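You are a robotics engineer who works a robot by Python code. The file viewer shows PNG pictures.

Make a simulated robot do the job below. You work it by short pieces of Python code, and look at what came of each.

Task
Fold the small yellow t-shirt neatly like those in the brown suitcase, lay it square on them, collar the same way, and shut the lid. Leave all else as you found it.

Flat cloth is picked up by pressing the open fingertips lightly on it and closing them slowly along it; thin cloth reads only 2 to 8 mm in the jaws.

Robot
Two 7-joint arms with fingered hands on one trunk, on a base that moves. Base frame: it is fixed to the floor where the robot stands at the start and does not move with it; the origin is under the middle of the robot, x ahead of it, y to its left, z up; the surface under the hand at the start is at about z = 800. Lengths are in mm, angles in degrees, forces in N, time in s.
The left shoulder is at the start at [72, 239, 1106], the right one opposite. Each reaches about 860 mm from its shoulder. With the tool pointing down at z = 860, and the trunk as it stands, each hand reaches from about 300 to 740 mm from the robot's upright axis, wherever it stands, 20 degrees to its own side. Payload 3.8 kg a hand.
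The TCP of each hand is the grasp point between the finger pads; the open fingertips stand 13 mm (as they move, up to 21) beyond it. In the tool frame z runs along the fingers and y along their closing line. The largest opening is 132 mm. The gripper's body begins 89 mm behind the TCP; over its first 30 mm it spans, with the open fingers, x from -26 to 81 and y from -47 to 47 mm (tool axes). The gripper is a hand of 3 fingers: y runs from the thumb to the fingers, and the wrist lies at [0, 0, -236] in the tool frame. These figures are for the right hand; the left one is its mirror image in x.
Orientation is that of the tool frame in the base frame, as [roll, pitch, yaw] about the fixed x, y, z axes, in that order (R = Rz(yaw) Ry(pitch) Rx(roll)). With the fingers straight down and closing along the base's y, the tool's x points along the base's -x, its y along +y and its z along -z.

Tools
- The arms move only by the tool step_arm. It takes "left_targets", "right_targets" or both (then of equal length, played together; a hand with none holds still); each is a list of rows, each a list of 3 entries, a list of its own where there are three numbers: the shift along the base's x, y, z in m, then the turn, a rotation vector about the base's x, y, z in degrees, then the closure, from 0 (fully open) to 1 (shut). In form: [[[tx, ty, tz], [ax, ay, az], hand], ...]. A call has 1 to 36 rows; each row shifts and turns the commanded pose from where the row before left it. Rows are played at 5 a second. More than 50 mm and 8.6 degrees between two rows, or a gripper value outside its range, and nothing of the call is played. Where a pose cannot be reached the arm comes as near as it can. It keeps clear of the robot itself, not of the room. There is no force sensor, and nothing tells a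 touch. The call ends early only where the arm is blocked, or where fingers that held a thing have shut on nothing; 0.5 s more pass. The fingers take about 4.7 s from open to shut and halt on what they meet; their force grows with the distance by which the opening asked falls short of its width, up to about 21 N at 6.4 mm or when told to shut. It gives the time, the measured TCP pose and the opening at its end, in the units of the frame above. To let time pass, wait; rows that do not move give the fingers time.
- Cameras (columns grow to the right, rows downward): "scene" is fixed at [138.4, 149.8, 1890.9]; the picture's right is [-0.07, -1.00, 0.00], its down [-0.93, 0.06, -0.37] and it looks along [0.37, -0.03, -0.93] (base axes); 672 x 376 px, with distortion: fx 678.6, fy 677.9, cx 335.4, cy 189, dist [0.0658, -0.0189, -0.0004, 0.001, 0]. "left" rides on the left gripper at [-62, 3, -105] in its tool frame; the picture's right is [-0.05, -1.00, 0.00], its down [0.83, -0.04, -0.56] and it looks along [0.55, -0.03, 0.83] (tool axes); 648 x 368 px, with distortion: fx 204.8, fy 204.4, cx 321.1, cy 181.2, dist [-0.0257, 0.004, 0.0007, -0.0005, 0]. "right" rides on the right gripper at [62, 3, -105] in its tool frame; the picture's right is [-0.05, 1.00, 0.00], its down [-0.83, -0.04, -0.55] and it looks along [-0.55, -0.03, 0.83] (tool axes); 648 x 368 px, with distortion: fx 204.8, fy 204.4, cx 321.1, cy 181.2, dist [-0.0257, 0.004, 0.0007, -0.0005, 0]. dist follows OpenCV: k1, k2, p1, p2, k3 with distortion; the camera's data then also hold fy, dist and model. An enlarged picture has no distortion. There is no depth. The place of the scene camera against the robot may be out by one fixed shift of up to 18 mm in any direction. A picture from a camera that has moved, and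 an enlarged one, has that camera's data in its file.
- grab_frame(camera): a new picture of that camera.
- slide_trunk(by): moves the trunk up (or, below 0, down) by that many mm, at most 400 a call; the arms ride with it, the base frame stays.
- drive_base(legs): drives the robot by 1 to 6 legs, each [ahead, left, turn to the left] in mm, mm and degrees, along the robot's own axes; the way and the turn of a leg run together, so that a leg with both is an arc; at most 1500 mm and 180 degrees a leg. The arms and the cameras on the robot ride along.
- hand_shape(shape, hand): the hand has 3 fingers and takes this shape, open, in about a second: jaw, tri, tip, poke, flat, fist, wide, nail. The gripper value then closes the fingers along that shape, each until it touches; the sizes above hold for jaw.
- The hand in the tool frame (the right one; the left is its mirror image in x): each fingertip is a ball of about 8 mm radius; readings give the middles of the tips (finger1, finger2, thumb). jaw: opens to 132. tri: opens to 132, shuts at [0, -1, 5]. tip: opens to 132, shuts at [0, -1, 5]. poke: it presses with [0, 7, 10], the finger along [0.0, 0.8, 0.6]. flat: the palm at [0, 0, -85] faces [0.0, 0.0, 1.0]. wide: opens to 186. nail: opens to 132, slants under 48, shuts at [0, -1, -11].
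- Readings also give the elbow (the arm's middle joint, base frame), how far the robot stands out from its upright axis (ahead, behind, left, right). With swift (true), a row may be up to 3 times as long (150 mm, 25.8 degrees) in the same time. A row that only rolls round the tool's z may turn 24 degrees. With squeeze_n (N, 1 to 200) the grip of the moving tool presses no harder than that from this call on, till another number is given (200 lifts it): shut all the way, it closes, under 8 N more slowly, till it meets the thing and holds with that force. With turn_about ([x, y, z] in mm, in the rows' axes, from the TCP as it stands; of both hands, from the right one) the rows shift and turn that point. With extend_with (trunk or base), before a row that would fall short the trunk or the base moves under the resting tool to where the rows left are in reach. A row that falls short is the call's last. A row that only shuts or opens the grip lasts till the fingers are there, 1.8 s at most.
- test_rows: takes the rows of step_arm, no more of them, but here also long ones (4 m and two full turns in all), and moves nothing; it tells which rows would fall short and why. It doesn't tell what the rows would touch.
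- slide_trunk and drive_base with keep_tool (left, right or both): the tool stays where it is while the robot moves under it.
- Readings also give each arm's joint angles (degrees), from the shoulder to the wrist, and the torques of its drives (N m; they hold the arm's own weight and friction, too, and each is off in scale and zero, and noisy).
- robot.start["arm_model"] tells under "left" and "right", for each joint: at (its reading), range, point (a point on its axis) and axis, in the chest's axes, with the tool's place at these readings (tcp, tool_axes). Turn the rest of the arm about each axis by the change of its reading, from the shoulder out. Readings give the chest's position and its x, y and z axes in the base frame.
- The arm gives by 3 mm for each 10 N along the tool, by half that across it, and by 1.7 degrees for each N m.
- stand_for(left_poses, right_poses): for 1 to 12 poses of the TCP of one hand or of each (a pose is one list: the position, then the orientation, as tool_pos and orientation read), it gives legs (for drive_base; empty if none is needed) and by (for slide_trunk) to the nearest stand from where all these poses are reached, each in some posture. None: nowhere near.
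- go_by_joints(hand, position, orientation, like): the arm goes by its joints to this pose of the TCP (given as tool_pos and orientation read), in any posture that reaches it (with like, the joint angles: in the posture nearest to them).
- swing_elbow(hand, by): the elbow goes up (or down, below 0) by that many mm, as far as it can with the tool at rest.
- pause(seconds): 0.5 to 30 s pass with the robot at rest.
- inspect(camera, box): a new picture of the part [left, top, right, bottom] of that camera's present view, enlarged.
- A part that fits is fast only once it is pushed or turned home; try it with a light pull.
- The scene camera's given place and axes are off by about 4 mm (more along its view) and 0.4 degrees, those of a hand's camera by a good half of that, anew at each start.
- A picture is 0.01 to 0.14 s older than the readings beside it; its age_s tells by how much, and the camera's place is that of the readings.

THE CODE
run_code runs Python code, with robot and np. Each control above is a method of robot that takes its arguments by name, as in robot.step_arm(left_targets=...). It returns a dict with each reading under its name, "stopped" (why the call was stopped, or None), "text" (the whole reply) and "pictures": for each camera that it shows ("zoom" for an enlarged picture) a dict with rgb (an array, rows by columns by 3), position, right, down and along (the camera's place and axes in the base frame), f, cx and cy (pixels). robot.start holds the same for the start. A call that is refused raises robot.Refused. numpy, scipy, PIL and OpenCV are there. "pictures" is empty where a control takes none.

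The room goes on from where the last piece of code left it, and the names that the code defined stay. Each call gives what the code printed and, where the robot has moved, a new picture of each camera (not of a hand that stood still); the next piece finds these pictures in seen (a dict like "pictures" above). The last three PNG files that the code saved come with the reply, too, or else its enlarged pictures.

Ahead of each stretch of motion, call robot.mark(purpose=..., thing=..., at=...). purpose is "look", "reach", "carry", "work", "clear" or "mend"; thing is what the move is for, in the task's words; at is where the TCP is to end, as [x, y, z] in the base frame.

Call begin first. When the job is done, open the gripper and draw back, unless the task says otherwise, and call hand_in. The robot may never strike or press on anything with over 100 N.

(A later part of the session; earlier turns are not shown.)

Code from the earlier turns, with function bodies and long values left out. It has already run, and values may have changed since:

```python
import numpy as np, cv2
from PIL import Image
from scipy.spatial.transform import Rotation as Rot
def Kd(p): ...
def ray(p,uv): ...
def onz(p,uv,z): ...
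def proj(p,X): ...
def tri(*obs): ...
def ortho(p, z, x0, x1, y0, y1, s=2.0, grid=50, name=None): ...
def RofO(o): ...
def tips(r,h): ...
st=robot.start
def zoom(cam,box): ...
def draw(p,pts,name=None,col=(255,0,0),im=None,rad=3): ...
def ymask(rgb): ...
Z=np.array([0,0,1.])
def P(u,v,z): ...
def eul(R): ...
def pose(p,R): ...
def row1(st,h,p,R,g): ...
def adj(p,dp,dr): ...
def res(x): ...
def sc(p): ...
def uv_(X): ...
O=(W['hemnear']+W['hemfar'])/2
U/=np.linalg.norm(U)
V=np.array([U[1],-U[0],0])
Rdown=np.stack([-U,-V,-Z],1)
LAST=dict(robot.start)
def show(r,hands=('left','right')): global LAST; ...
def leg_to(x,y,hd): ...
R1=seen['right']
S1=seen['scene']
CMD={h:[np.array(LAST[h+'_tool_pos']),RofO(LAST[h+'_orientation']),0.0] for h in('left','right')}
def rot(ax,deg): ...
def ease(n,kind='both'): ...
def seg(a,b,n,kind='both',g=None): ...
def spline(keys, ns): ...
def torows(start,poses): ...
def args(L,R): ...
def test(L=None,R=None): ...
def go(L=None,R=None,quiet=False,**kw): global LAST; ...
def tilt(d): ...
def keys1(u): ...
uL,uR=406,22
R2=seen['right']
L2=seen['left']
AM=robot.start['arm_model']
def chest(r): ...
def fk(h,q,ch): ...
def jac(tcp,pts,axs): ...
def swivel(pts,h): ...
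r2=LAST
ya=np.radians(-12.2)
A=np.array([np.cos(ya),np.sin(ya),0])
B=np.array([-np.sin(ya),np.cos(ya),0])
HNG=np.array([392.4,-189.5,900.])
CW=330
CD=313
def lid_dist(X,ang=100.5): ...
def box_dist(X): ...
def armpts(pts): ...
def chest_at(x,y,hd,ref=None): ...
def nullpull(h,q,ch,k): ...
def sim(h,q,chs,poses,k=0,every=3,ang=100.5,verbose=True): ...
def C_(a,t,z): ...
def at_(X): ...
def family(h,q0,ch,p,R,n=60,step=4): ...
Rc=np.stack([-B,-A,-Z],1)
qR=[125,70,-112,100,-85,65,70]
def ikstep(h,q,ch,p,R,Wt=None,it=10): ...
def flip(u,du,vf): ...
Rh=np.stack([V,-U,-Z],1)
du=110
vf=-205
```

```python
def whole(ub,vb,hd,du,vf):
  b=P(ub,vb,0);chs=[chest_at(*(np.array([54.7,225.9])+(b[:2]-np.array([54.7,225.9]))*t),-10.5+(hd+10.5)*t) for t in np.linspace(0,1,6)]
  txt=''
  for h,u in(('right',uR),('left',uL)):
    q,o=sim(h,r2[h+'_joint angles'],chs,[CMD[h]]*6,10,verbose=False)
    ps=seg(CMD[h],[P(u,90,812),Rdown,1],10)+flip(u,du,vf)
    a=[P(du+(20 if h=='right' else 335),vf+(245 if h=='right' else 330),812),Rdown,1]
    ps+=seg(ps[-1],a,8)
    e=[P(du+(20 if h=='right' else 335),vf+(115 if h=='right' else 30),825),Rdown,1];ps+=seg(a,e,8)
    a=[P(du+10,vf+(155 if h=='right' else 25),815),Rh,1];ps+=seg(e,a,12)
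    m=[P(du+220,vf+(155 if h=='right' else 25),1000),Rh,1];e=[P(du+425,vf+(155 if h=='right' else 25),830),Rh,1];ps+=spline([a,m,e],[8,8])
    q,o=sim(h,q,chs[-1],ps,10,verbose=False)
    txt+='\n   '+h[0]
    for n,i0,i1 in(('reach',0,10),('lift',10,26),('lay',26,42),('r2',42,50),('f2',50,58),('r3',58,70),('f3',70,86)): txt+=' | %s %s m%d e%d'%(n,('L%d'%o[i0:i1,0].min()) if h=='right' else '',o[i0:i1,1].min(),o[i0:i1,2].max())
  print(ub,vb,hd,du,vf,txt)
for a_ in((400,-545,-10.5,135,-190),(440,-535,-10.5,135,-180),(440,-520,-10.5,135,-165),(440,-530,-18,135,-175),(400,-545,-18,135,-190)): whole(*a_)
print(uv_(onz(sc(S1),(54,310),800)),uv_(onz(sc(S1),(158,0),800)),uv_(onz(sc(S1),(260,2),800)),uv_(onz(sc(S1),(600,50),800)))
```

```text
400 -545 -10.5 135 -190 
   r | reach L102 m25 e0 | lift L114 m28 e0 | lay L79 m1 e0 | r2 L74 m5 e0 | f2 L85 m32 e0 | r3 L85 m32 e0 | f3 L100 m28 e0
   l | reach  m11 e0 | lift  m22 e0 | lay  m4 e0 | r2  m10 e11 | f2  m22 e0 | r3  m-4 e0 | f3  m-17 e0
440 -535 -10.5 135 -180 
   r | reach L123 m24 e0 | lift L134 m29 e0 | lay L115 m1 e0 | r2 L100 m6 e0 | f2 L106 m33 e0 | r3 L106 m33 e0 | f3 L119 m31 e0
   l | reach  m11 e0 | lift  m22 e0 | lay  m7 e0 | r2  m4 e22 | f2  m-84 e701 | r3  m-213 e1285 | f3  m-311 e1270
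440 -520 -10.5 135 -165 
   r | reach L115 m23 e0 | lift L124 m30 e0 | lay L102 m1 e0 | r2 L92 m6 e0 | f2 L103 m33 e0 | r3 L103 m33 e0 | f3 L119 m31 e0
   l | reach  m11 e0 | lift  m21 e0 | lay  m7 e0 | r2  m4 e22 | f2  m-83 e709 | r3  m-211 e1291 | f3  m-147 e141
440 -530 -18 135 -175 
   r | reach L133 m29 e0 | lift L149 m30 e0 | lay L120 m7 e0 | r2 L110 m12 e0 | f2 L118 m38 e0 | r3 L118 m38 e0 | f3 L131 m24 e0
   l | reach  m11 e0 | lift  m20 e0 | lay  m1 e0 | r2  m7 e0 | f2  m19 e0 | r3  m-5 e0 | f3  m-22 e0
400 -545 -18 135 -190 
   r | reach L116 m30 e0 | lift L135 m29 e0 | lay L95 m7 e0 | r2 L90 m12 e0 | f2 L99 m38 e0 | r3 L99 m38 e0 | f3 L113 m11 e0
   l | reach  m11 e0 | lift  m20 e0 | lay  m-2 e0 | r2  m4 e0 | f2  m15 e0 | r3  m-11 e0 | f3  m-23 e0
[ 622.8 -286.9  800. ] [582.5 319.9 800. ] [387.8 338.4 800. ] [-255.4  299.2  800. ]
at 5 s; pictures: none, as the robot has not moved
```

```python
b=P(430,-535,0);lg=leg_to(b[0],b[1],-17);print(b,lg)
robot.mark(purpose='mend',thing='small yellow t-shirt',at=[float(x) for x in LAST['right_tool_pos']])
r=robot.drive_base(legs=[lg],keep_tool='both');show(r)
def sync(r,hs=('left','right')):
    for h in hs: CMD[h]=[np.array(r[h+'_tool_pos']),RofO(r[h+'_orientation']),CMD[h][2]]
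sync(r)
for h,u in(('right',uR),('left',uL)):
    ps=seg(CMD[h],[P(u,90,812),Rdown,1],10)+flip(u,125,-180)
    q,o=sim(h,r[h+'_joint angles'],chest(r),ps,10,every=6);print(o.min(0))
```

```text
[130.7 436.9   0. ] [23.45481276370046, 223.16380401413699, -6.4]
t 10.5 stopped None base [135.6, 440.1, -17.0] chest [164.8, 431.5, 1109.9] trunk [-408.0, 73.0]
left [599.4, 395.9, 918.9] [179.8, 0.2, -150.3] uv [475.1 -66.7 918.9] w 45.9 tips [[-11.7, 30.9, 5.4], [12.3, 31.2, 4.9], [0.3, -31.9, 3.8]]
   q [92.6, 47.8, -50.4, 108.8, -94.0, 107.3, 34.9] tq [13.83, 4.11, 5.85, 0.33, -0.1, 0.01, -0.12] elbow [595.9, 682.0, 1070.1]
right [597.8, -3.1, 900.3] [-179.8, 0.3, -150.2] uv [ 82.5   4.5 900.3] w 46.5 tips [[11.5, 31.3, 5.1], [-11.5, 31.1, 4.9], [0.0, -32.6, 3.9]]
   q [132.2, 66.7, -122.7, 84.7, -60.9, 65.8, 74.3] tq [15.06, 1.33, 4.27, -3.77, -0.01, -0.09, 0.0] elbow [321.1, -45.1, 1243.9]
0 uv [ 78.7  10.  894.6] el [ 324.2  -45.8 1237.5] sw 53 lid 134 q [ 130.   66. -121.   83.  -61.   66.   70.] margin 26 j 3 err 0
6 uv [ 37.6  68.  834.8] el [ 368.5  -31.5 1163.8] sw 55 lid 149 q [ 114.   57. -112.   57.  -61.   69.   23.] margin 35 j 3 err 0
12 uv [ 37.3  94.7 864.9] el [ 368.7  -29.8 1170.5] sw 59 lid 151 q [ 115.   57. -108.   55.  -64.   69.   10.] margin 39 j 3 err 0
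18 uv [  94.4  123.  1015.1] el [ 336.8  -30.5 1247.4] sw 65 lid 151 q [ 131.   63. -106.   70.  -71.   66.   24.] margin 39 j 1 err 0
24 uv [ 142.3  191.2 1163.3] el [ 360.1   19.4 1284.8] sw 68 lid 213 q [ 139.   54. -101.   55.  -75.   65.   23.] margin 31 j 1 err 0
30 uv [ 149.9   92.  1079.3] el [ 295.3  -40.  1284.4] sw 67 lid 161 q [ 141.   70. -106.   91.  -82.   62.   43.] margin 29 j 1 err 0
36 uv [147.  -65.  934.2] el [ 237.9  -87.1 1249.2] sw 66 lid 132 q [ 135.   84. -112.  124.  -94.   60.   62.] margin 20 j 4 err 0
41 uv [ 147. -180.  822.] el [ 237.4 -101.5 1210.2] sw 62 lid 120 q [ 122.   85. -118.  138. -105.   57.   74.] margin 6 j 4 err 0
[119.7   6.5   0. ]
0 uv [470.7 -56.6 912.1] el [ 596.5  677.1 1070. ] sw 106 lid 624 q [ 93.  47. -52. 106. -95. 106.  36.] margin 9 j 6 err 0
6 uv [423.8  49.6 839.6] el [ 593.1  600.8 1055.7] sw 104 lid 609 q [  96.   34.  -60.   73. -104.   95.   50.] margin 20 j 6 err 0
12 uv [421.3  94.7 864.9] el [ 593.7  583.6 1077.7] sw 102 lid 618 q [ 101.   32.  -61.   65. -105.   93.   58.] margin 22 j 6 err 0
18 uv [ 478.4  123.  1015.1] el [ 599.7  647.7 1153.5] sw 99 lid 666 q [ 110.   47.  -59.   80. -107.   96.   61.] margin 19 j 6 err 0
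24 uv [ 526.3  191.2 1163.3] el [ 585.7  658.3 1219.9] sw 100 lid 727 q [ 122.   52.  -60.   70. -112.   92.   48.] margin 23 j 6 err 0
30 uv [ 533.9   92.  1079.3] el [ 582.9  725.9 1188.8] sw 95 lid 698 q [ 113.   62.  -59.  100. -106.   95.   67.] margin 20 j 6 err 0
36 uv [531.  -65.  934.2] el [ 578.6  760.3 1141.5] sw 90 lid 671 q [ 101.   66.  -64.  131. -103.   93.   93.] margin 13 j 4 err 0
41 uv [ 531. -180.  822.] el [ 580.2  753.1 1077.2] sw 90 lid 668 q [  90.   61.  -73.  142. -110.   90.  108.] margin 2 j 4 err 0
[607.3   1.9   0. ]
at 11 s; pictures: scene, right, left
```

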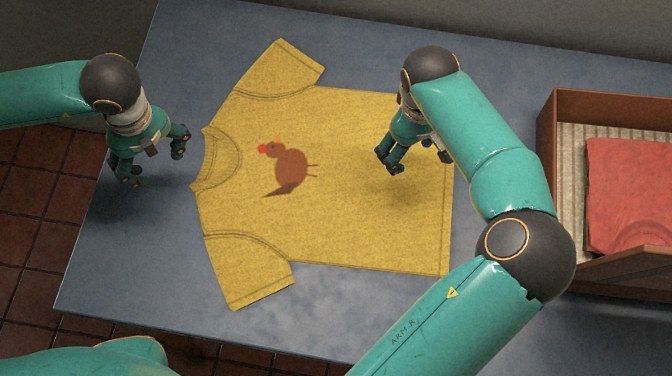

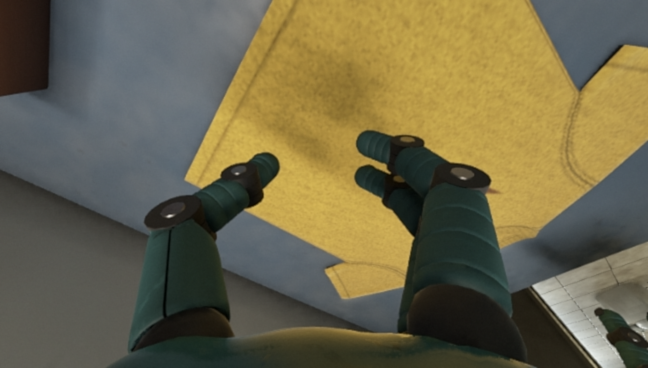

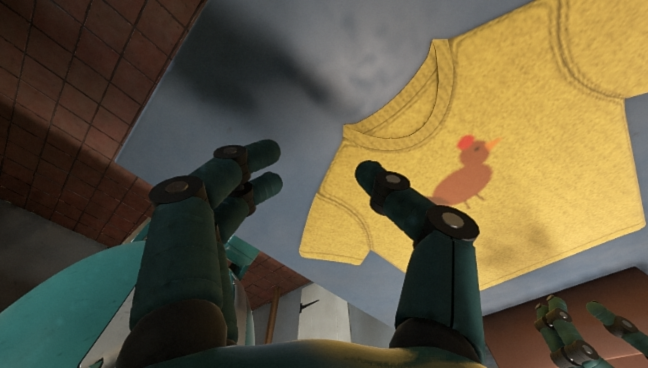

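```python
robot.mark(purpose='reach',thing='small yellow t-shirt',at=[float(x) for x in P(uR,90,814)])
L=seg(CMD['left'],[P(uL,90,832),Rdown,.65],9);R=seg(CMD['right'],[P(uR,90,832),Rdown,.65],9)
r=go(L,R)
for h in('left','right'): print(h,uv_(tips(r,h)))
def overlay(p,z=802,us=(),vs=(),pts=None,name=None,sc_=1):
    im=np.ascontiguousarray(p['rgb']).copy()
    for u in us:
        q=proj(p,[P(u,v,z) for v in np.linspace(-300,300,121)]);[cv2.circle(im,(int(a),int(b)),0,(255,0,0),-1) for a,b in q if abs(a)<3000 and abs(b)<3000]
    for v in vs:
        q=proj(p,[P(u,v,z) for u in np.linspace(-50,600,131)]);[cv2.circle(im,(int(a),int(b)),0,(0,0,255),-1) for a,b in q if abs(a)<3000 and abs(b)<3000]
    if pts is not None: draw(p,pts,im=im)
    return im
def orthoS(p,z,u0,u1,v0,v1,s=2.0,grid=50,marks=None,Ov=None,Uv=None,Vv=None):
    Ov=O if Ov is None else Ov;Uv=U if Uv is None else Uv;Vv=V if Vv is None else Vv
    M=np.stack([Vv,Uv,Z]);q=dict(p);q['position']=M@(np.array(p['position'])-Ov)
    for k in('right','down','along'):q[k]=M@np.array(p[k])
    im=ortho(q,z,v0,v1,u0,u1,s,grid)
    if marks is not None:
        for m in marks: cv2.circle(im,(int((u1-m[0])*s),int((v1-m[1])*s)),int(8*s),(255,0,0),1)
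    return im
a=orthoS(r['pictures']['left'],802,300,480,20,180,4,20,uv_(tips(r,'left')));b=orthoS(r['pictures']['right'],802,-40,140,20,180,4,20,uv_(tips(r,'right')))
Image.fromarray(np.hstack([a,b])).save('t.png')
```

```text
t 12.8 stopped None base [135.7, 440.2, -17.0] chest [165.1, 432.0, 1110.3] trunk [-408.0, 73.0]
left [741.6, 299.9, 832.4] [180.0, 0.1, -100.3] uv [406.7  90.7 832.4] w 45.9 tips [[-11.7, 30.9, 5.4], [12.3, 31.2, 4.9], [0.3, -31.9, 3.8]]
   q [100.9, 26.9, -63.6, 54.2, -102.5, 91.3, 53.9] tq [16.71, 4.32, 4.45, 1.3, -0.17, -0.06, -0.06] elbow [586.1, 554.9, 1068.1]
right [671.1, -77.7, 832.0] [179.9, 0.2, -100.7] uv [ 22.6  90.2 832. ] w 46.9 tips [[11.5, 31.3, 5.1], [-11.5, 31.1, 4.9], [0.0, -32.6, 3.9]]
   q [111.1, 51.5, -110.2, 42.9, -58.6, 72.8, 2.5] tq [18.39, 5.58, 2.79, -3.84, -0.15, -0.13, 0.05] elbow [389.0, -13.1, 1141.9]
left err [0.8 0.6 0.4] [ 0.1 -0.   0.2]
right err [0.3 0.5 0. ] [ 0.2  0.1 -0.2]
left [[418.3  59.7 827. ]
 [394.3  59.5 827.5]
 [406.5 122.6 828.6]]
right [[ 11.2  58.9 826.9]
 [ 34.2  59.1 827.2]
 [ 22.5 122.8 828. ]]
Traceback (most recent call last):
  File "code20", line 22, in <module>
    a=orthoS(r['pictures']['left'],802,300,480,20,180,4,20,uv_(tips(r,'left')));b=orthoS(r['pictures']['right'],802,-40,140,20,180,4,20,uv_(tips(r,'right')))
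             ~~~~~~~~~~~~~^^^^^^^^
KeyError: 'left'
at 13 s; pictures: scene, right, left
```

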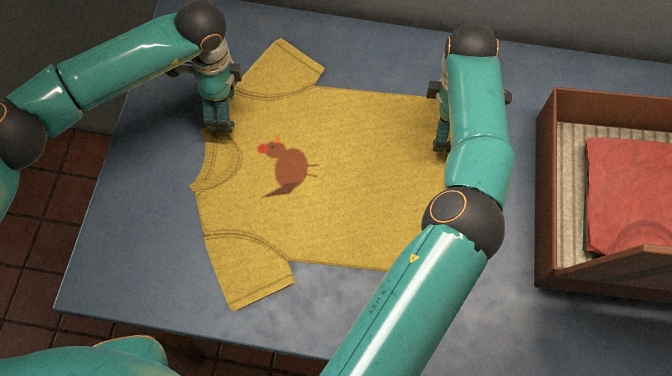

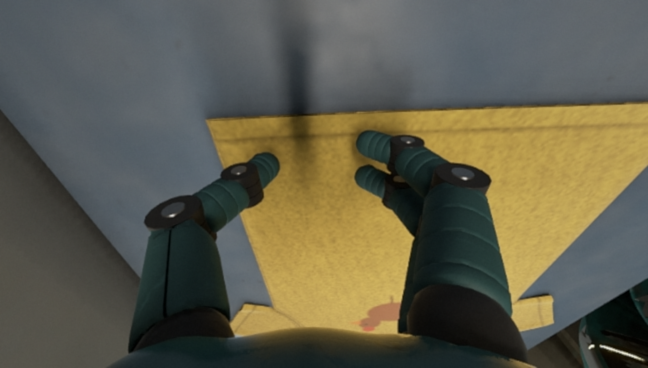

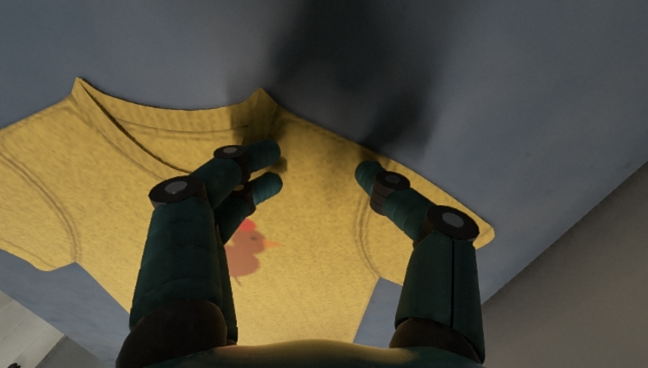

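```python
L3,R3,S3=seen['left'],seen['right'],seen['scene']
a=orthoS(L3,802,300,480,20,180,4,20,uv_(tips(r,'left')));b=orthoS(R3,802,-40,140,20,180,4,20,uv_(tips(r,'right')))
Image.fromarray(np.hstack([a,b])).save('t.png')
def zfit(p,uva,uvb,D):
    for z in (796,800,804,808): print(z,round(np.linalg.norm(onz(p,uva,z)-onz(p,uvb,z)),1),D,uv_(onz(p,uva,z)),uv_(onz(p,uvb,z)))
zfit(L3,(77,77),(261,87),108.3)
print(uv_(tri((L3,(77,77)),(L2,(344,125)))[0]),uv_(tri((L3,(261,87)),(L2,(434,39)))[0]))
print(uv_(tri((R3,(207,119)),(R2,(183,181)))[0]),uv_(tri((R3,(207,119)),(R1,(254,245)))[0]))
```

```text
796 116.5 108.3 [445.6 -66.6 796. ] [444.6  49.9 796. ]
800 113.2 108.3 [446.2 -62.3 800. ] [445.3  51.  800. ]
804 109.9 108.3 [446.9 -57.9 804. ] [446.  52. 804.]
808 106.6 108.3 [447.5 -53.6 808. ] [446.6  53.1 808. ]
[448.6 -57.4 803.6] [447.4  52.1 802.7]
[ -3.7 163.4 802.1] [ -4.7 161.6 803.8]
at 13 s; pictures: t.png
```

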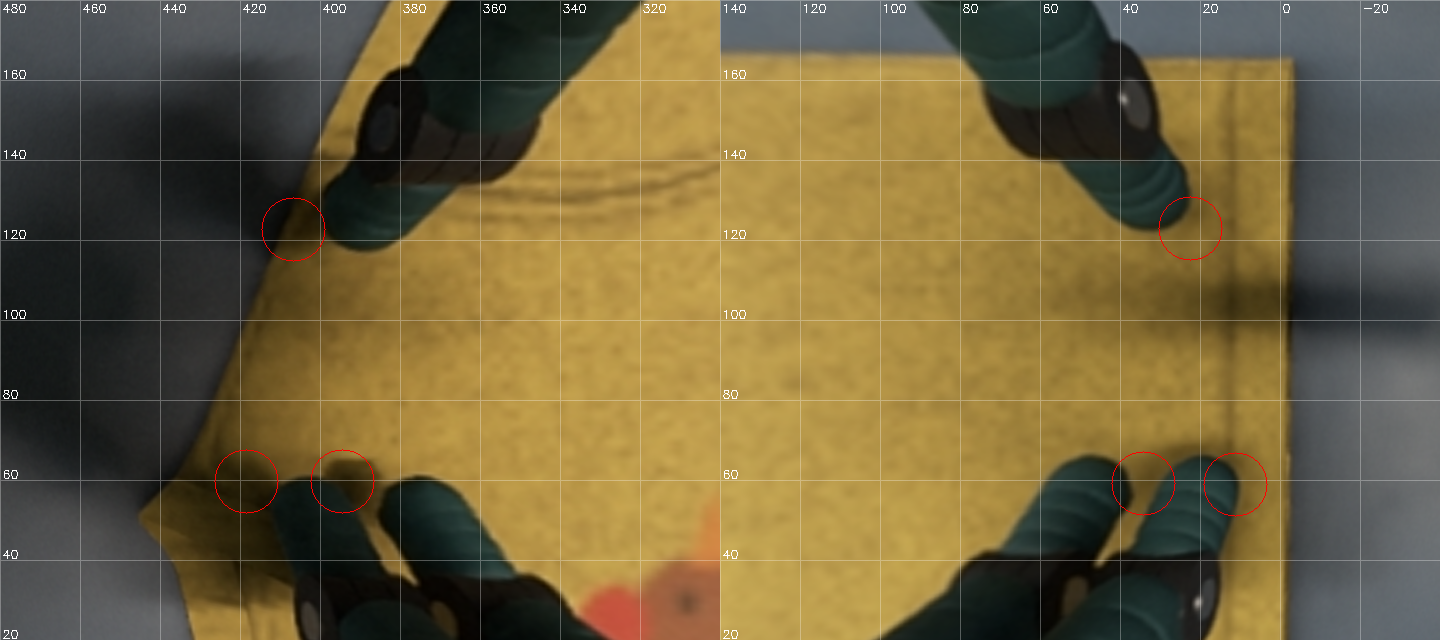

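```python
uL,uR=396,20
def fz(r,h,ref):
    q=r[h+'_joint angles'];t,Rt,pts,axs=fk(h,q,chest(r));J=jac(t,pts,axs)
    d=np.array(r[h+'_joint torques'])-np.array(ref[h+'_joint torques'])
    return -np.linalg.lstsq(J[:3].T,d,rcond=None)[0]
ref=r
L=seg(CMD['left'],[P(uL,88,816),Rdown,.65],3,'out');R=seg(CMD['right'],[P(uR,89,816),Rdown,.65],3,'out')
r=go(L,R)
for h in('left','right'): print(h,uv_(tips(r,h)),fz(r,h,ref))
ref=r
L=seg(CMD['left'],[P(uL,88,813),Rdown,.65],1);R=seg(CMD['right'],[P(uR,89,813),Rdown,.65],1)
r=go(L,R)
for h in('left','right'): print(h,uv_(tips(r,h)),fz(r,h,ref))
```

```text
t 13.8 stopped None base [135.7, 440.2, -17.0] chest [164.4, 432.1, 1110.7] trunk [-408.0, 73.0]
left [738.2, 290.3, 820.5] [-179.8, 0.0, -100.3] uv [396.6  89.1 820.5] w 45.9 tips [[-11.7, 30.9, 5.4], [12.3, 31.2, 4.9], [0.3, -31.9, 3.8]]
   q [100.6, 24.9, -64.2, 52.0, -103.2, 89.9, 53.7] tq [13.35, 2.27, 2.98, 1.24, 0.2, -0.49, -0.03] elbow [582.0, 544.9, 1062.9]
right [669.6, -79.6, 815.8] [-180.0, 0.1, -100.8] uv [ 20.4  89.1 815.8] w 46.9 tips [[11.5, 31.3, 5.1], [-11.5, 31.1, 4.9], [0.0, -32.6, 3.9]]
   q [109.3, 50.8, -110.0, 42.0, -58.7, 71.5, 2.1] tq [18.36, 5.32, 3.04, -3.85, -0.12, -0.02, -0.07] elbow [390.0, -12.2, 1132.1]
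left err [1.2 0.4 4.5] [-0.  -0.2  0.2]
right err [ 0.2  0.4 -0.2] [ 0.1 -0.  -0.3]
left [[408.2  58.2 815. ]
 [384.2  57.9 815.5]
 [396.4 121.  816.8]] [0.3 2.2 7.1]
right [[  9.1  57.7 810.7]
 [ 32.1  58.  810.9]
 [ 20.3 121.7 811.9]] [-0.1 -0.4  0. ]
t 14.5 stopped None base [135.7, 440.2, -17.0] chest [163.9, 432.3, 1110.7] trunk [-408.0, 73.0]
left [738.2, 290.4, 820.5] [-179.9, -0.1, -100.4] uv [396.7  89.1 820.5] w 45.9 tips [[-11.7, 30.9, 5.4], [12.3, 31.2, 4.9], [0.3, -31.9, 3.8]]
   q [100.6, 24.8, -64.2, 51.7, -103.0, 89.9, 53.4] tq [10.94, 1.45, 2.0, 0.75, 0.0, -0.5, -0.05] elbow [582.0, 544.9, 1062.9]
right [668.9, -79.0, 814.9] [-179.9, 0.1, -100.8] uv [ 20.9  88.3 814.9] w 46.9 tips [[11.5, 31.3, 5.1], [-11.5, 31.1, 4.9], [0.0, -32.6, 3.9]]
   q [109.2, 50.8, -110.0, 42.2, -58.8, 71.3, 2.2] tq [15.98, 4.4, 2.42, -3.5, -0.03, 0.06, -0.09] elbow [390.1, -12.1, 1130.9]
left err [1.2 0.5 7.5] [-0.1 -0.1  0.1]
right err [-0.5  1.   1.9] [ 0.1 -0.1 -0.3]
left [[408.4  58.1 815. ]
 [384.4  57.9 815.6]
 [396.5 121.  816.8]] [-0.4  0.6  4.8]
right [[  9.6  56.9 809.7]
 [ 32.6  57.3 810. ]
 [ 20.7 120.9 811.1]] [-0.4  0.   4.4]
at 15 s; pictures: scene, right, left
```

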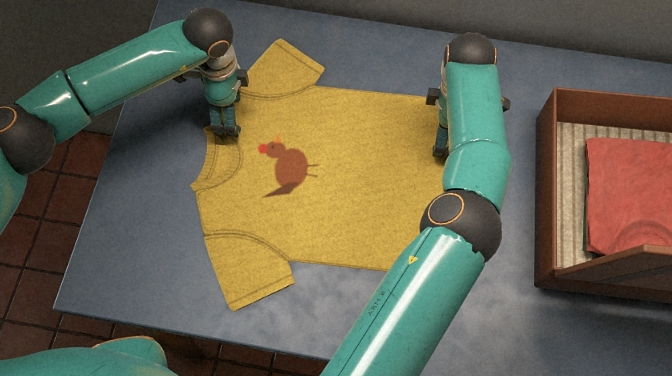

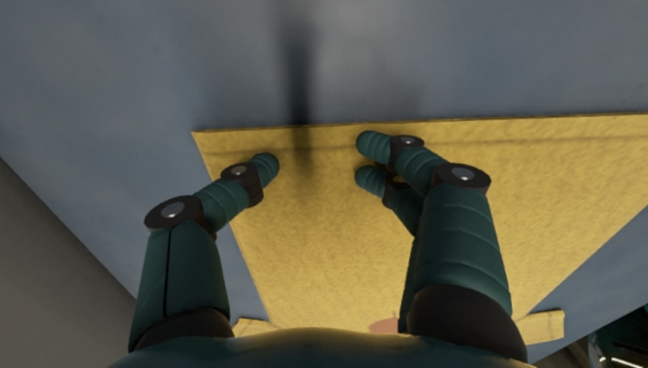

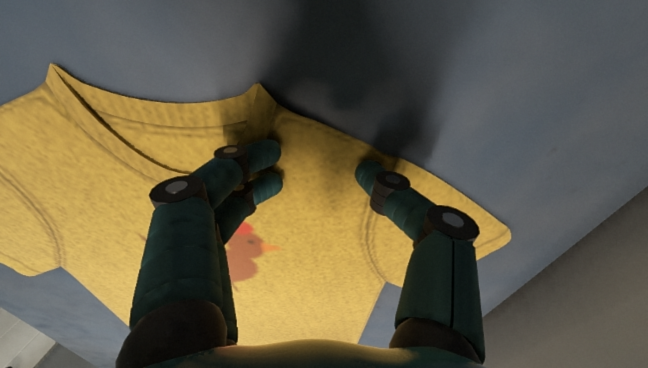

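```python
gs=[.70,.75,.80,.85,.90,1.0]
L=[[P(uL,88,817),tilt(-1),g] for g in gs];R=[[P(uR,89,812.5),tilt(-1),g] for g in gs]
r=go(L,R)
for h in('left','right'): print(h,uv_(tips(r,h)))
zl=zoom('left',[220,90,420,210]);zr=zoom('right',[220,90,420,210])
Image.fromarray(np.hstack([zl['rgb'],zr['rgb']])).save('t.png')
```

```text
t 16.5 stopped None base [135.7, 440.2, -17.0] chest [164.6, 431.8, 1110.5] trunk [-408.0, 73.0]
left [737.2, 289.7, 818.7] [179.3, -0.2, -100.4] uv [395.9  88.2 818.7] w 10.9 tips [[-12.7, 9.2, 3.2], [12.3, 9.8, 2.6], [-0.2, -6.7, 1.1]]
   q [100.6, 24.4, -64.0, 50.8, -102.5, 90.1, 52.8] tq [15.29, 4.02, 3.56, 0.92, -0.11, 0.07, -0.06] elbow [581.1, 542.9, 1063.0]
right [669.3, -78.9, 813.7] [179.1, -0.1, -100.3] uv [ 21.1  88.7 813.7] w 7.3 tips [[11.8, 3.7, 1.1], [-12.1, 5.8, 2.4], [-0.1, -0.7, -0.8]]
   q [108.9, 49.6, -109.8, 39.9, -58.5, 72.8, 0.9] tq [17.33, 5.6, 2.17, -3.49, -0.11, -0.1, 0.01] elbow [393.8, -7.1, 1128.1]
left err [ 0.2 -0.2  1.7] [-0.3 -0.3  0.1]
right err [-0.1  1.1  1.2] [-0.1 -0.1  0.2]
left [[408.5  78.9 815.6]
 [383.5  78.4 816.3]
 [396.1  94.9 817.5]]
right [[  9.2  85.  812.7]
 [ 33.1  82.8 811.4]
 [ 21.2  89.4 814.5]]
at 17 s; pictures: scene, right, left, t.png
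```

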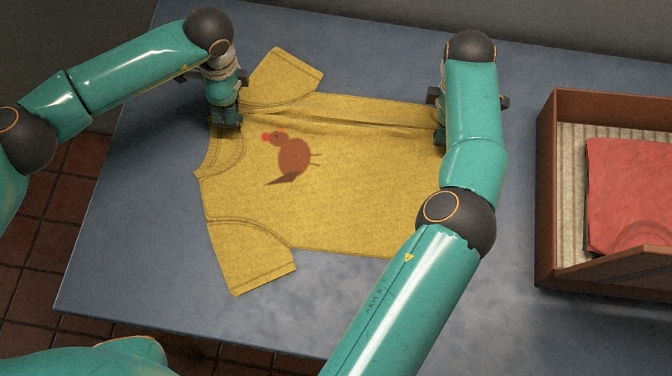

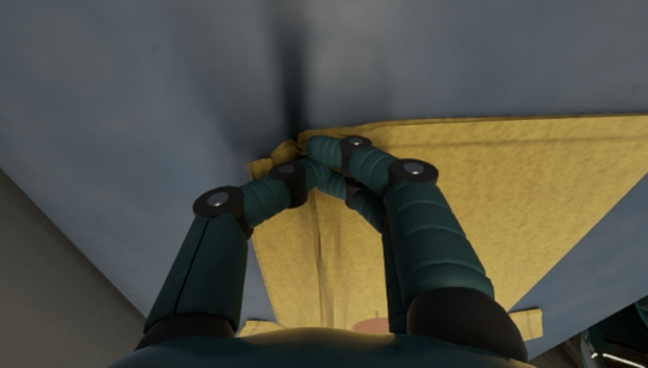

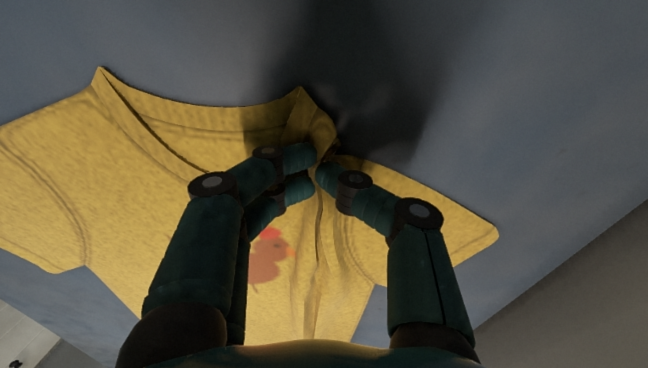

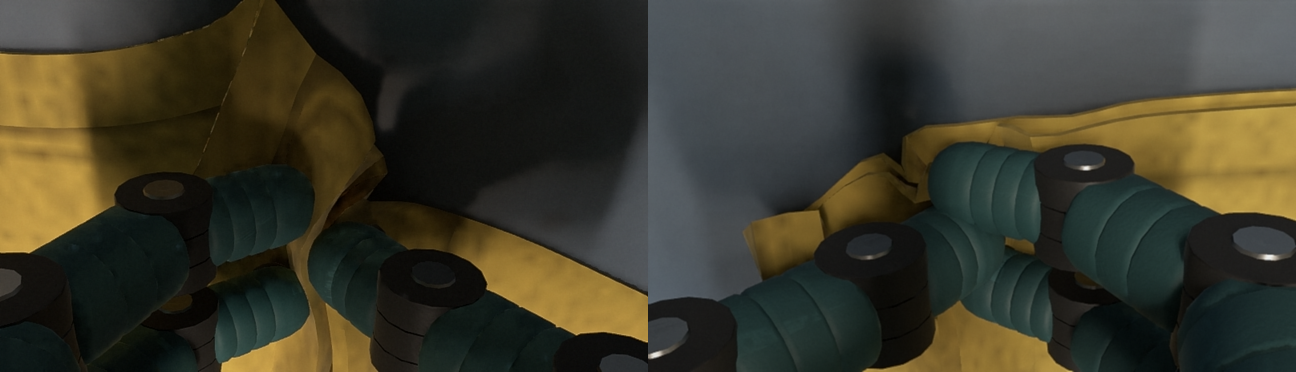

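```python
robot.mark(purpose='work',thing='small yellow t-shirt',at=[float(x) for x in P(uR+125,-180,822)])
L=seg(CMD['left'],[P(uL+2,89,853),tilt(0),1],4,'in');R=seg(CMD['right'],[P(uR+2,90,848),tilt(0),1],4,'in')
r=go(L,R)
zl=zoom('left',[220,90,420,210]);zr=zoom('right',[220,90,420,210])
Image.fromarray(np.hstack([zl['rgb'],zr['rgb']])).save('t.png')
```

```text
t 18.2 stopped None base [135.7, 440.2, -17.0] chest [165.2, 431.8, 1110.5] trunk [-408.0, 73.0]
left [738.9, 291.9, 853.2] [179.7, -0.1, -100.4] uv [398.3  89.5 853.2] w 5.9 tips [[-12.6, 5.7, 3.5], [12.3, 9.0, 4.6], [0.2, -4.7, 1.1]]
   q [103.1, 26.3, -63.1, 53.1, -101.3, 93.1, 54.0] tq [17.52, 4.05, 4.6, 0.72, -0.15, 0.03, -0.08] elbow [585.2, 548.1, 1080.0]
right [671.4, -78.0, 847.8] [-179.9, 0.0, -100.3] uv [ 22.3  90.6 847.8] w 0.0 tips [[11.6, 0.4, 1.9], [-12.0, -1.4, 0.4], [0.5, 2.4, -1.2]]
   q [112.6, 52.4, -109.7, 43.8, -59.3, 74.2, 2.7] tq [17.85, 4.36, 3.16, -4.33, 0.01, 0.01, -0.11] elbow [386.7, -13.9, 1151.0]
left err [0.5 0.2 0.2] [-0.   0.3  0.1]
right err [ 0.6  0.2 -0.2] [-0.  -0.1  0.2]
at 18 s; pictures: scene, right, left, t.png
```

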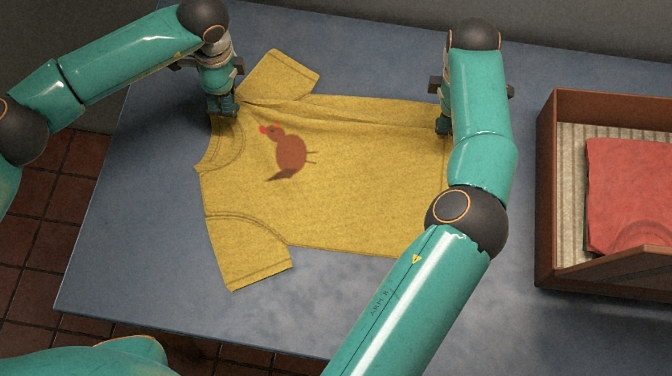

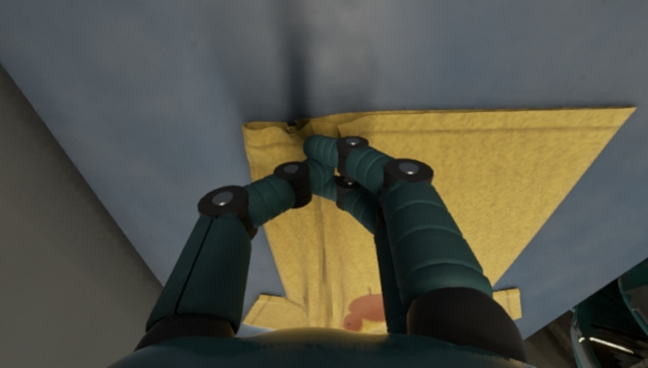

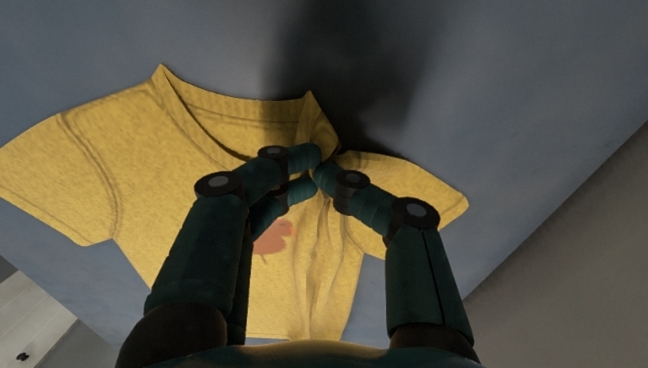

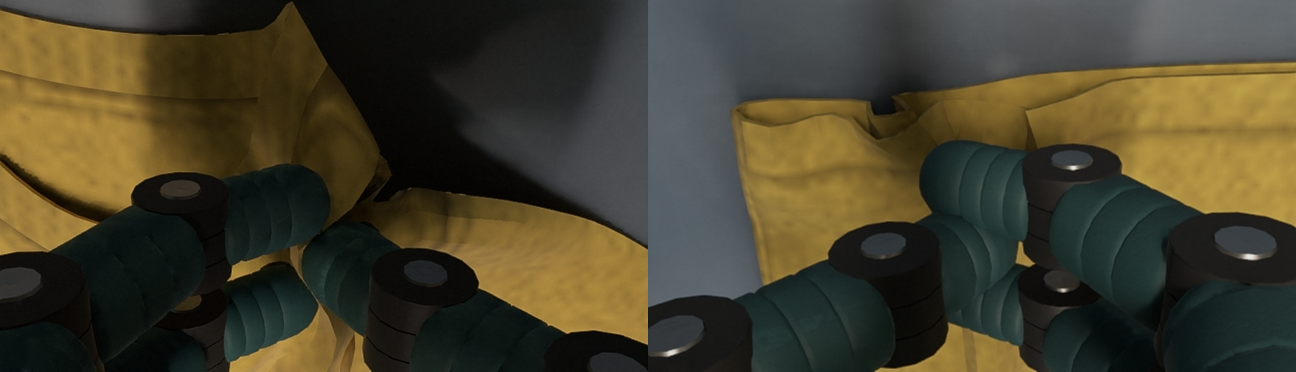

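```python
R4,L4,S4=seen['right'],seen['left'],seen['scene']
a=orthoS(R4,803,-40,160,-160,180,3,20)
b=orthoS(sc(S4),803,-40,480,-280,280,1.82,50)
Image.fromarray(np.hstack([a,b[:a.shape[0]] if b.shape[0]>=a.shape[0] else np.pad(b,((0,a.shape[0]-b.shape[0]),(0,0),(0,0)))])).save('t.png')
zr=zoom('right',[235,95,385,180]);Image.fromarray(cv2.resize(zr['rgb'],None,fx=1.8,fy=1.8)).save('t2.png')
print(uv_(onz(R4,(243,125),802)),uv_(onz(R4,(636,107),802)))
```

```text
[  7.4 148.2 802. ] [   6.2 -141.1  802. ]
at 18 s; pictures: t.png, t2.png
```

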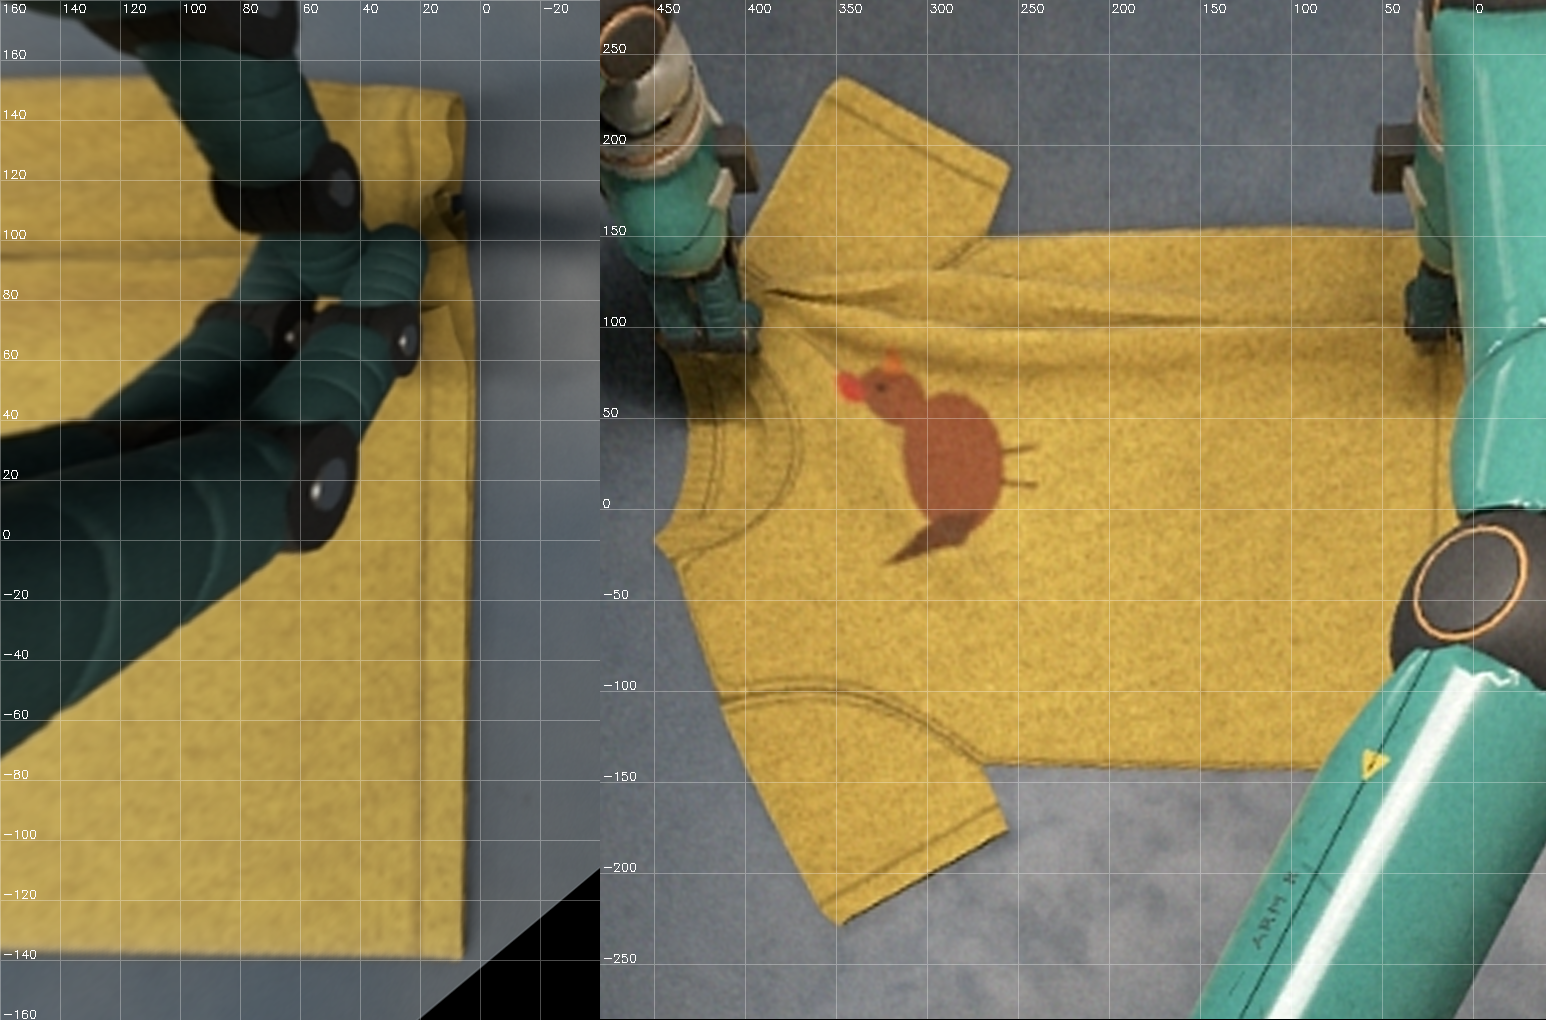

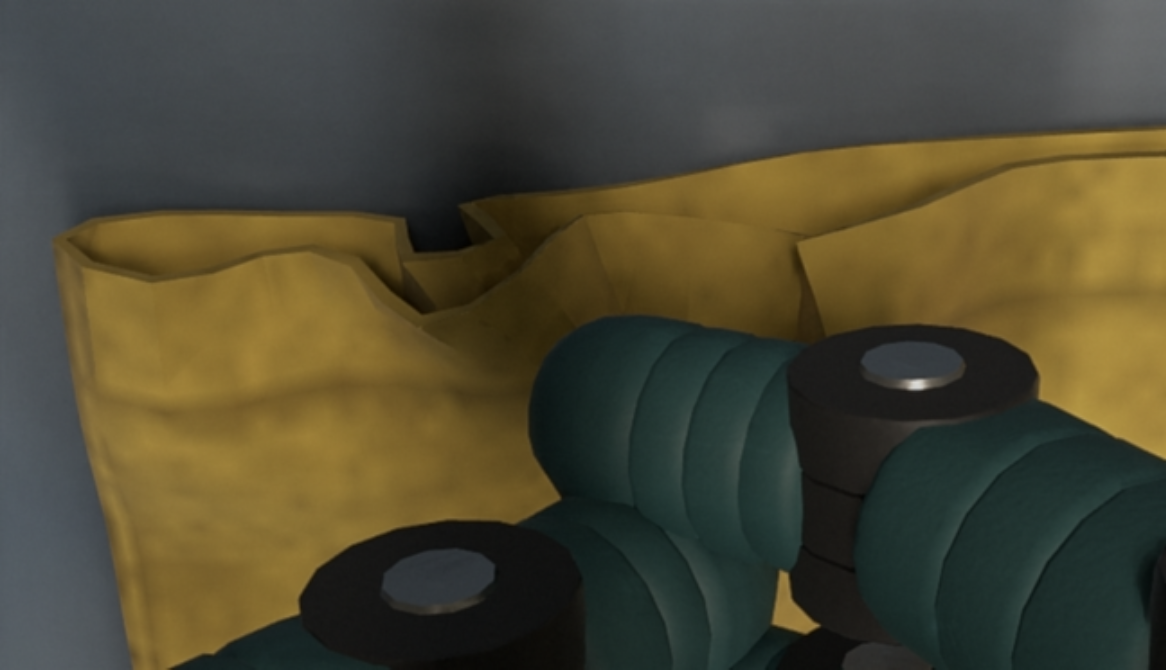

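```python
robot.mark(purpose='mend',thing='small yellow t-shirt',at=[float(x) for x in P(30,96,812)])
uR=30
R=seg(CMD['right'],[P(uR,96,832),tilt(-1),.72],4,'in')
R+=seg(R[-1],[P(uR,96,811),tilt(-1),.72],5,'out')
r=go(None,R);print(uv_(tips(r,'right')))
zr=zoom('right',[220,90,420,210]);Image.fromarray(zr['rgb']).save('t.png')
```

```text
t 20.6 stopped None base [135.7, 440.2, -17.0] chest [164.6, 432.2, 1110.4] trunk [-408.0, 73.0]
right [679.1, -70.9, 814.9] [179.3, -0.1, -100.4] uv [ 30.7  96.8 814.9] w 37.0 tips [[11.9, 26.8, 4.1], [-11.7, 26.8, 4.5], [0.1, -27.0, 3.7]]
   q [108.5, 47.1, -108.7, 36.5, -58.8, 73.9, 0.6] tq [14.96, 4.29, 1.6, -3.13, -0.1, -0.27, -0.07] elbow [402.1, 3.2, 1121.9]
right err [1.  0.5 3.9] [-0.2 -0.3  0.1]
[[ 18.8  70.  811.1]
 [ 42.4  70.  810.7]
 [ 30.7 123.8 810.9]]
at 21 s; pictures: scene, right, t.png
```

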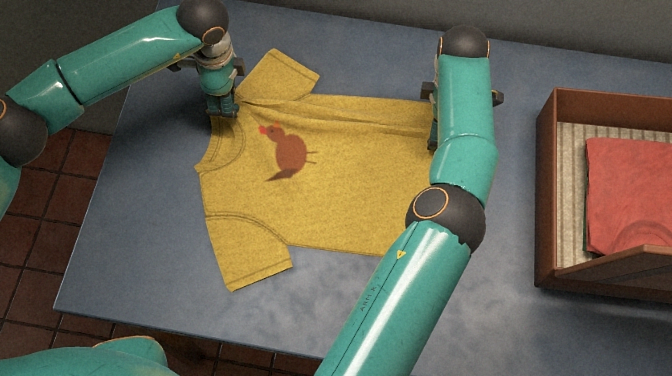

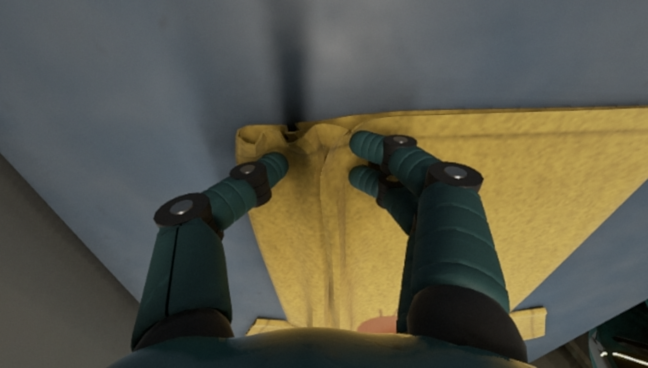

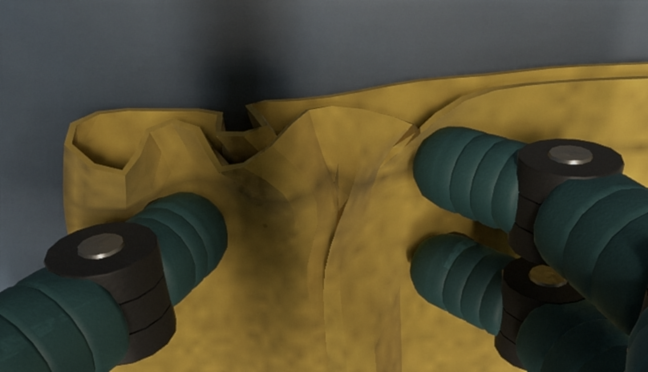

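```python
gs=[.75,.78,.81,.84,.87,.90,1.0,1.0]
R=[[P(uR,96,811-2.5*(i+1)/len(gs)),tilt(-1),g] for i,g in enumerate(gs)]
r=go(None,R);print(uv_(tips(r,'right')))
zr=zoom('right',[220,90,420,210]);Image.fromarray(zr['rgb']).save('t.png')
```

```text
t 23.6 stopped None base [135.7, 440.2, -17.0] chest [164.7, 432.2, 1110.3] trunk [-408.0, 73.0]
right [679.2, -70.7, 812.2] [179.2, 0.0, -100.4] uv [ 30.9  96.9 812.2] w 9.9 tips [[11.4, 8.8, 3.9], [-12.3, 8.2, 2.9], [0.3, -5.7, 1.0]]
   q [108.1, 46.8, -108.6, 35.9, -58.7, 73.9, 0.3] tq [14.95, 4.67, 1.28, -3.52, -0.27, -0.29, -0.04] elbow [403.0, 4.1, 1120.0]
right err [1.1 0.7 3.7] [-0.  -0.2  0.1]
[[ 19.5  88.1 808.4]
 [ 43.2  88.6 809.4]
 [ 30.6 102.6 811.1]]
at 24 s; pictures: scene, right, t.png
```

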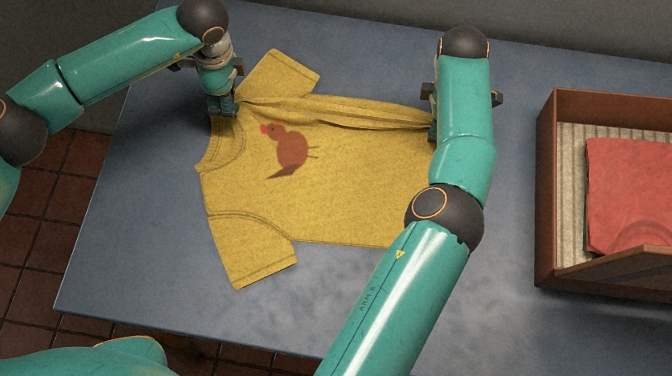

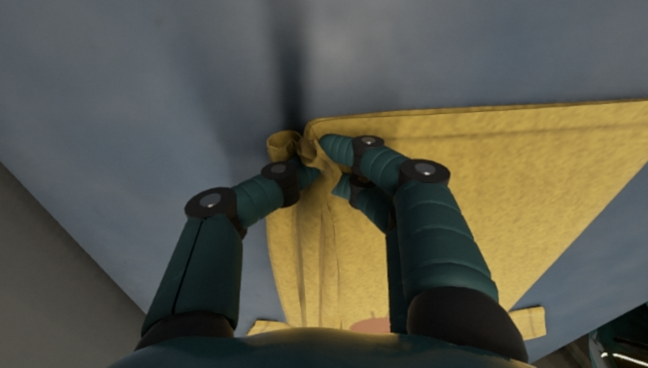

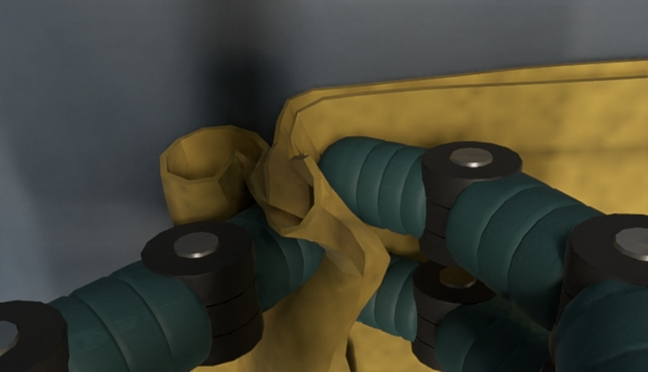

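```python
robot.mark(purpose='work',thing='small yellow t-shirt',at=[float(x) for x in P(150,-152,822)])
kL=[CMD['left'],[P(410,95,900),tilt(3),1],[P(470,130,1030),tilt(20),1],[P(523,180,1155),tilt(38),1]]
kR=[[P(uR,96,812),CMD['right'][1],1],[P(38,97,886),tilt(3),1],[P(97,131,1017),tilt(20),1],[P(150,181,1142),tilt(38),1]]
L=spline(kL,[5,6,7]);R=spline(kR,[5,6,7])
for h,ps in(('left',L),('right',R)): print(sim(h,LAST[h+'_joint angles'],chest(LAST),ps,10,verbose=False)[1].min(0))
t=test(L,R)
if 'every row' in t['text']:
    r=go(L[:6],R[:6])
    zl=zoom('left',[180,60,460,230]);zr=zoom('right',[180,60,460,230])
    Image.fromarray(np.hstack([zl['rgb'],zr['rgb']])).save('t.png')
```

```text
[602.9  19.6   0. ]
[149.8  30.4   0. ]
left_targets 18 max step 28.3 2.8
right_targets 18 max step 27.4 2.8
every row is in reach
left fingertips at the last pose, as now bent (base frame): [[850.0, 410.0, 1149.0], [846.0, 387.0, 1148.0], [856.0, 397.0, 1157.0]]
right fingertips at the last pose, as now bent (base frame): [[777.0, 20.0, 1134.0], [782.0, 44.0, 1135.0], [789.0, 30.0, 1145.0]]
t 25.3 stopped None base [135.7, 440.2, -17.0] chest [165.2, 432.0, 1110.3] trunk [-408.0, 73.0]
left [751.5, 308.2, 915.7] [-174.2, -0.1, -100.3] uv [416.7  98.9 915.7] w 5.9 tips [[-12.6, 5.7, 3.5], [11.7, 7.5, 3.4], [0.2, -4.7, 1.1]]
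   q [106.3, 33.1, -61.9, 63.2, -102.1, 95.5, 58.1] tq [17.82, 3.88, 5.24, 0.42, -0.12, 0.13, -0.12] elbow [594.8, 577.0, 1110.0]
right [683.2, -58.6, 905.4] [-174.3, -0.2, -100.3] uv [ 43.6  98.6 905.4] w 5.9 tips [[12.2, 7.6, 3.1], [-11.7, 6.4, 3.3], [0.3, -5.7, 1.0]]
   q [120.9, 57.5, -111.7, 55.4, -60.9, 70.8, 9.7] tq [17.87, 4.03, 3.66, -3.88, -0.29, -0.24, -0.01] elbow [368.0, -24.1, 1196.1]
left err [ 1.   0.6 -0.2] [-0.1  0.1  0.2]
right err [-0.2  0.5  0.3] [-0.2  0.2  0.2]
at 26 s; pictures: scene, right, left, t.png
```

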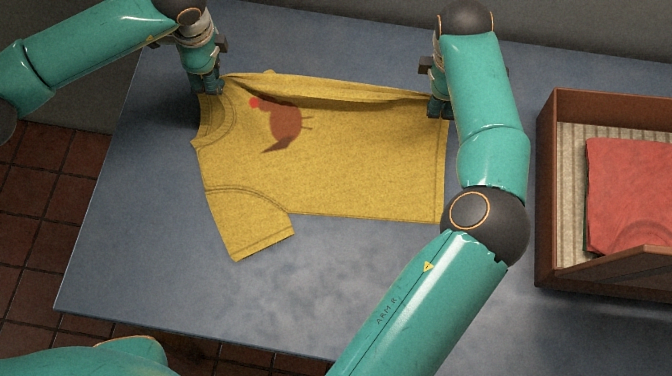

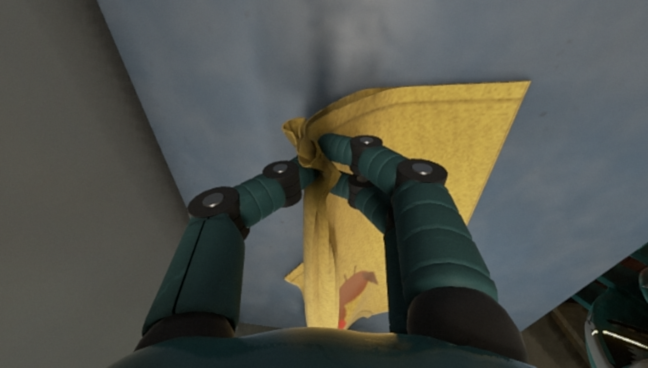

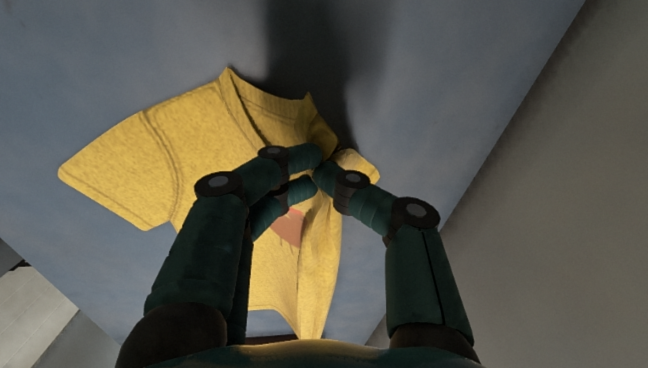

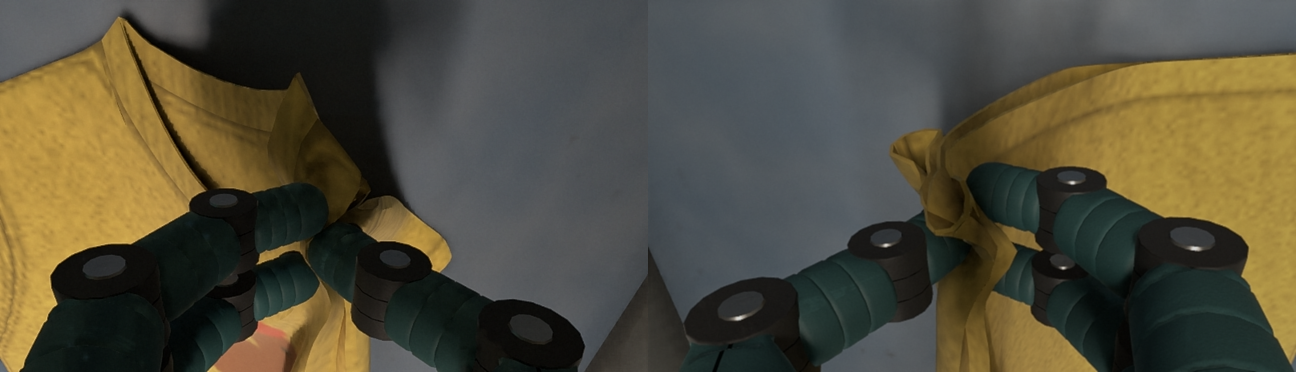

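```python
r=go(L[6:],R[6:])
zl=zoom('left',[180,0,648,266]);zr=zoom('right',[0,0,468,266]);zs=zoom('scene',[100,0,420,180])
Image.fromarray(np.hstack([zl['rgb'],zr['rgb']])).save('t.png');Image.fromarray(zs['rgb']).save('t2.png')
```

```text
t 28.8 stopped None base [135.7, 440.1, -17.0] chest [165.5, 431.4, 1109.8] trunk [-408.0, 73.0]
left [850.8, 397.6, 1155.4] [-141.7, -0.1, -100.6] uv [ 522.7  180.2 1155.4] w 5.9 tips [[-12.6, 5.7, 3.5], [11.7, 7.5, 3.4], [0.2, -4.7, 1.1]]
   q [119.8, 52.7, -57.9, 74.9, -113.5, 92.6, 51.5] tq [15.68, 3.92, 5.27, -0.14, -0.64, -0.31, 0.0] elbow [588.0, 667.0, 1211.0]
right [783.8, 31.1, 1142.5] [-142.0, -0.2, -100.6] uv [ 150.1  181.2 1142.5] w 5.9 tips [[12.2, 7.6, 3.1], [-11.6, 7.5, 2.7], [0.3, -6.1, 2.0]]
   q [142.0, 56.8, -108.2, 63.8, -73.7, 59.5, 28.6] tq [16.73, 2.28, 4.69, -4.14, -0.39, -0.65, -0.02] elbow [348.1, 12.0, 1293.1]
left err [ 0.2 -0.4  0.4] [-0.2 -0.3 -0.1]
right err [0.2 0.1 0.5] [-0.2  0.  -0.1]
at 29 s; pictures: scene, right, left, t.png, t2.png
```

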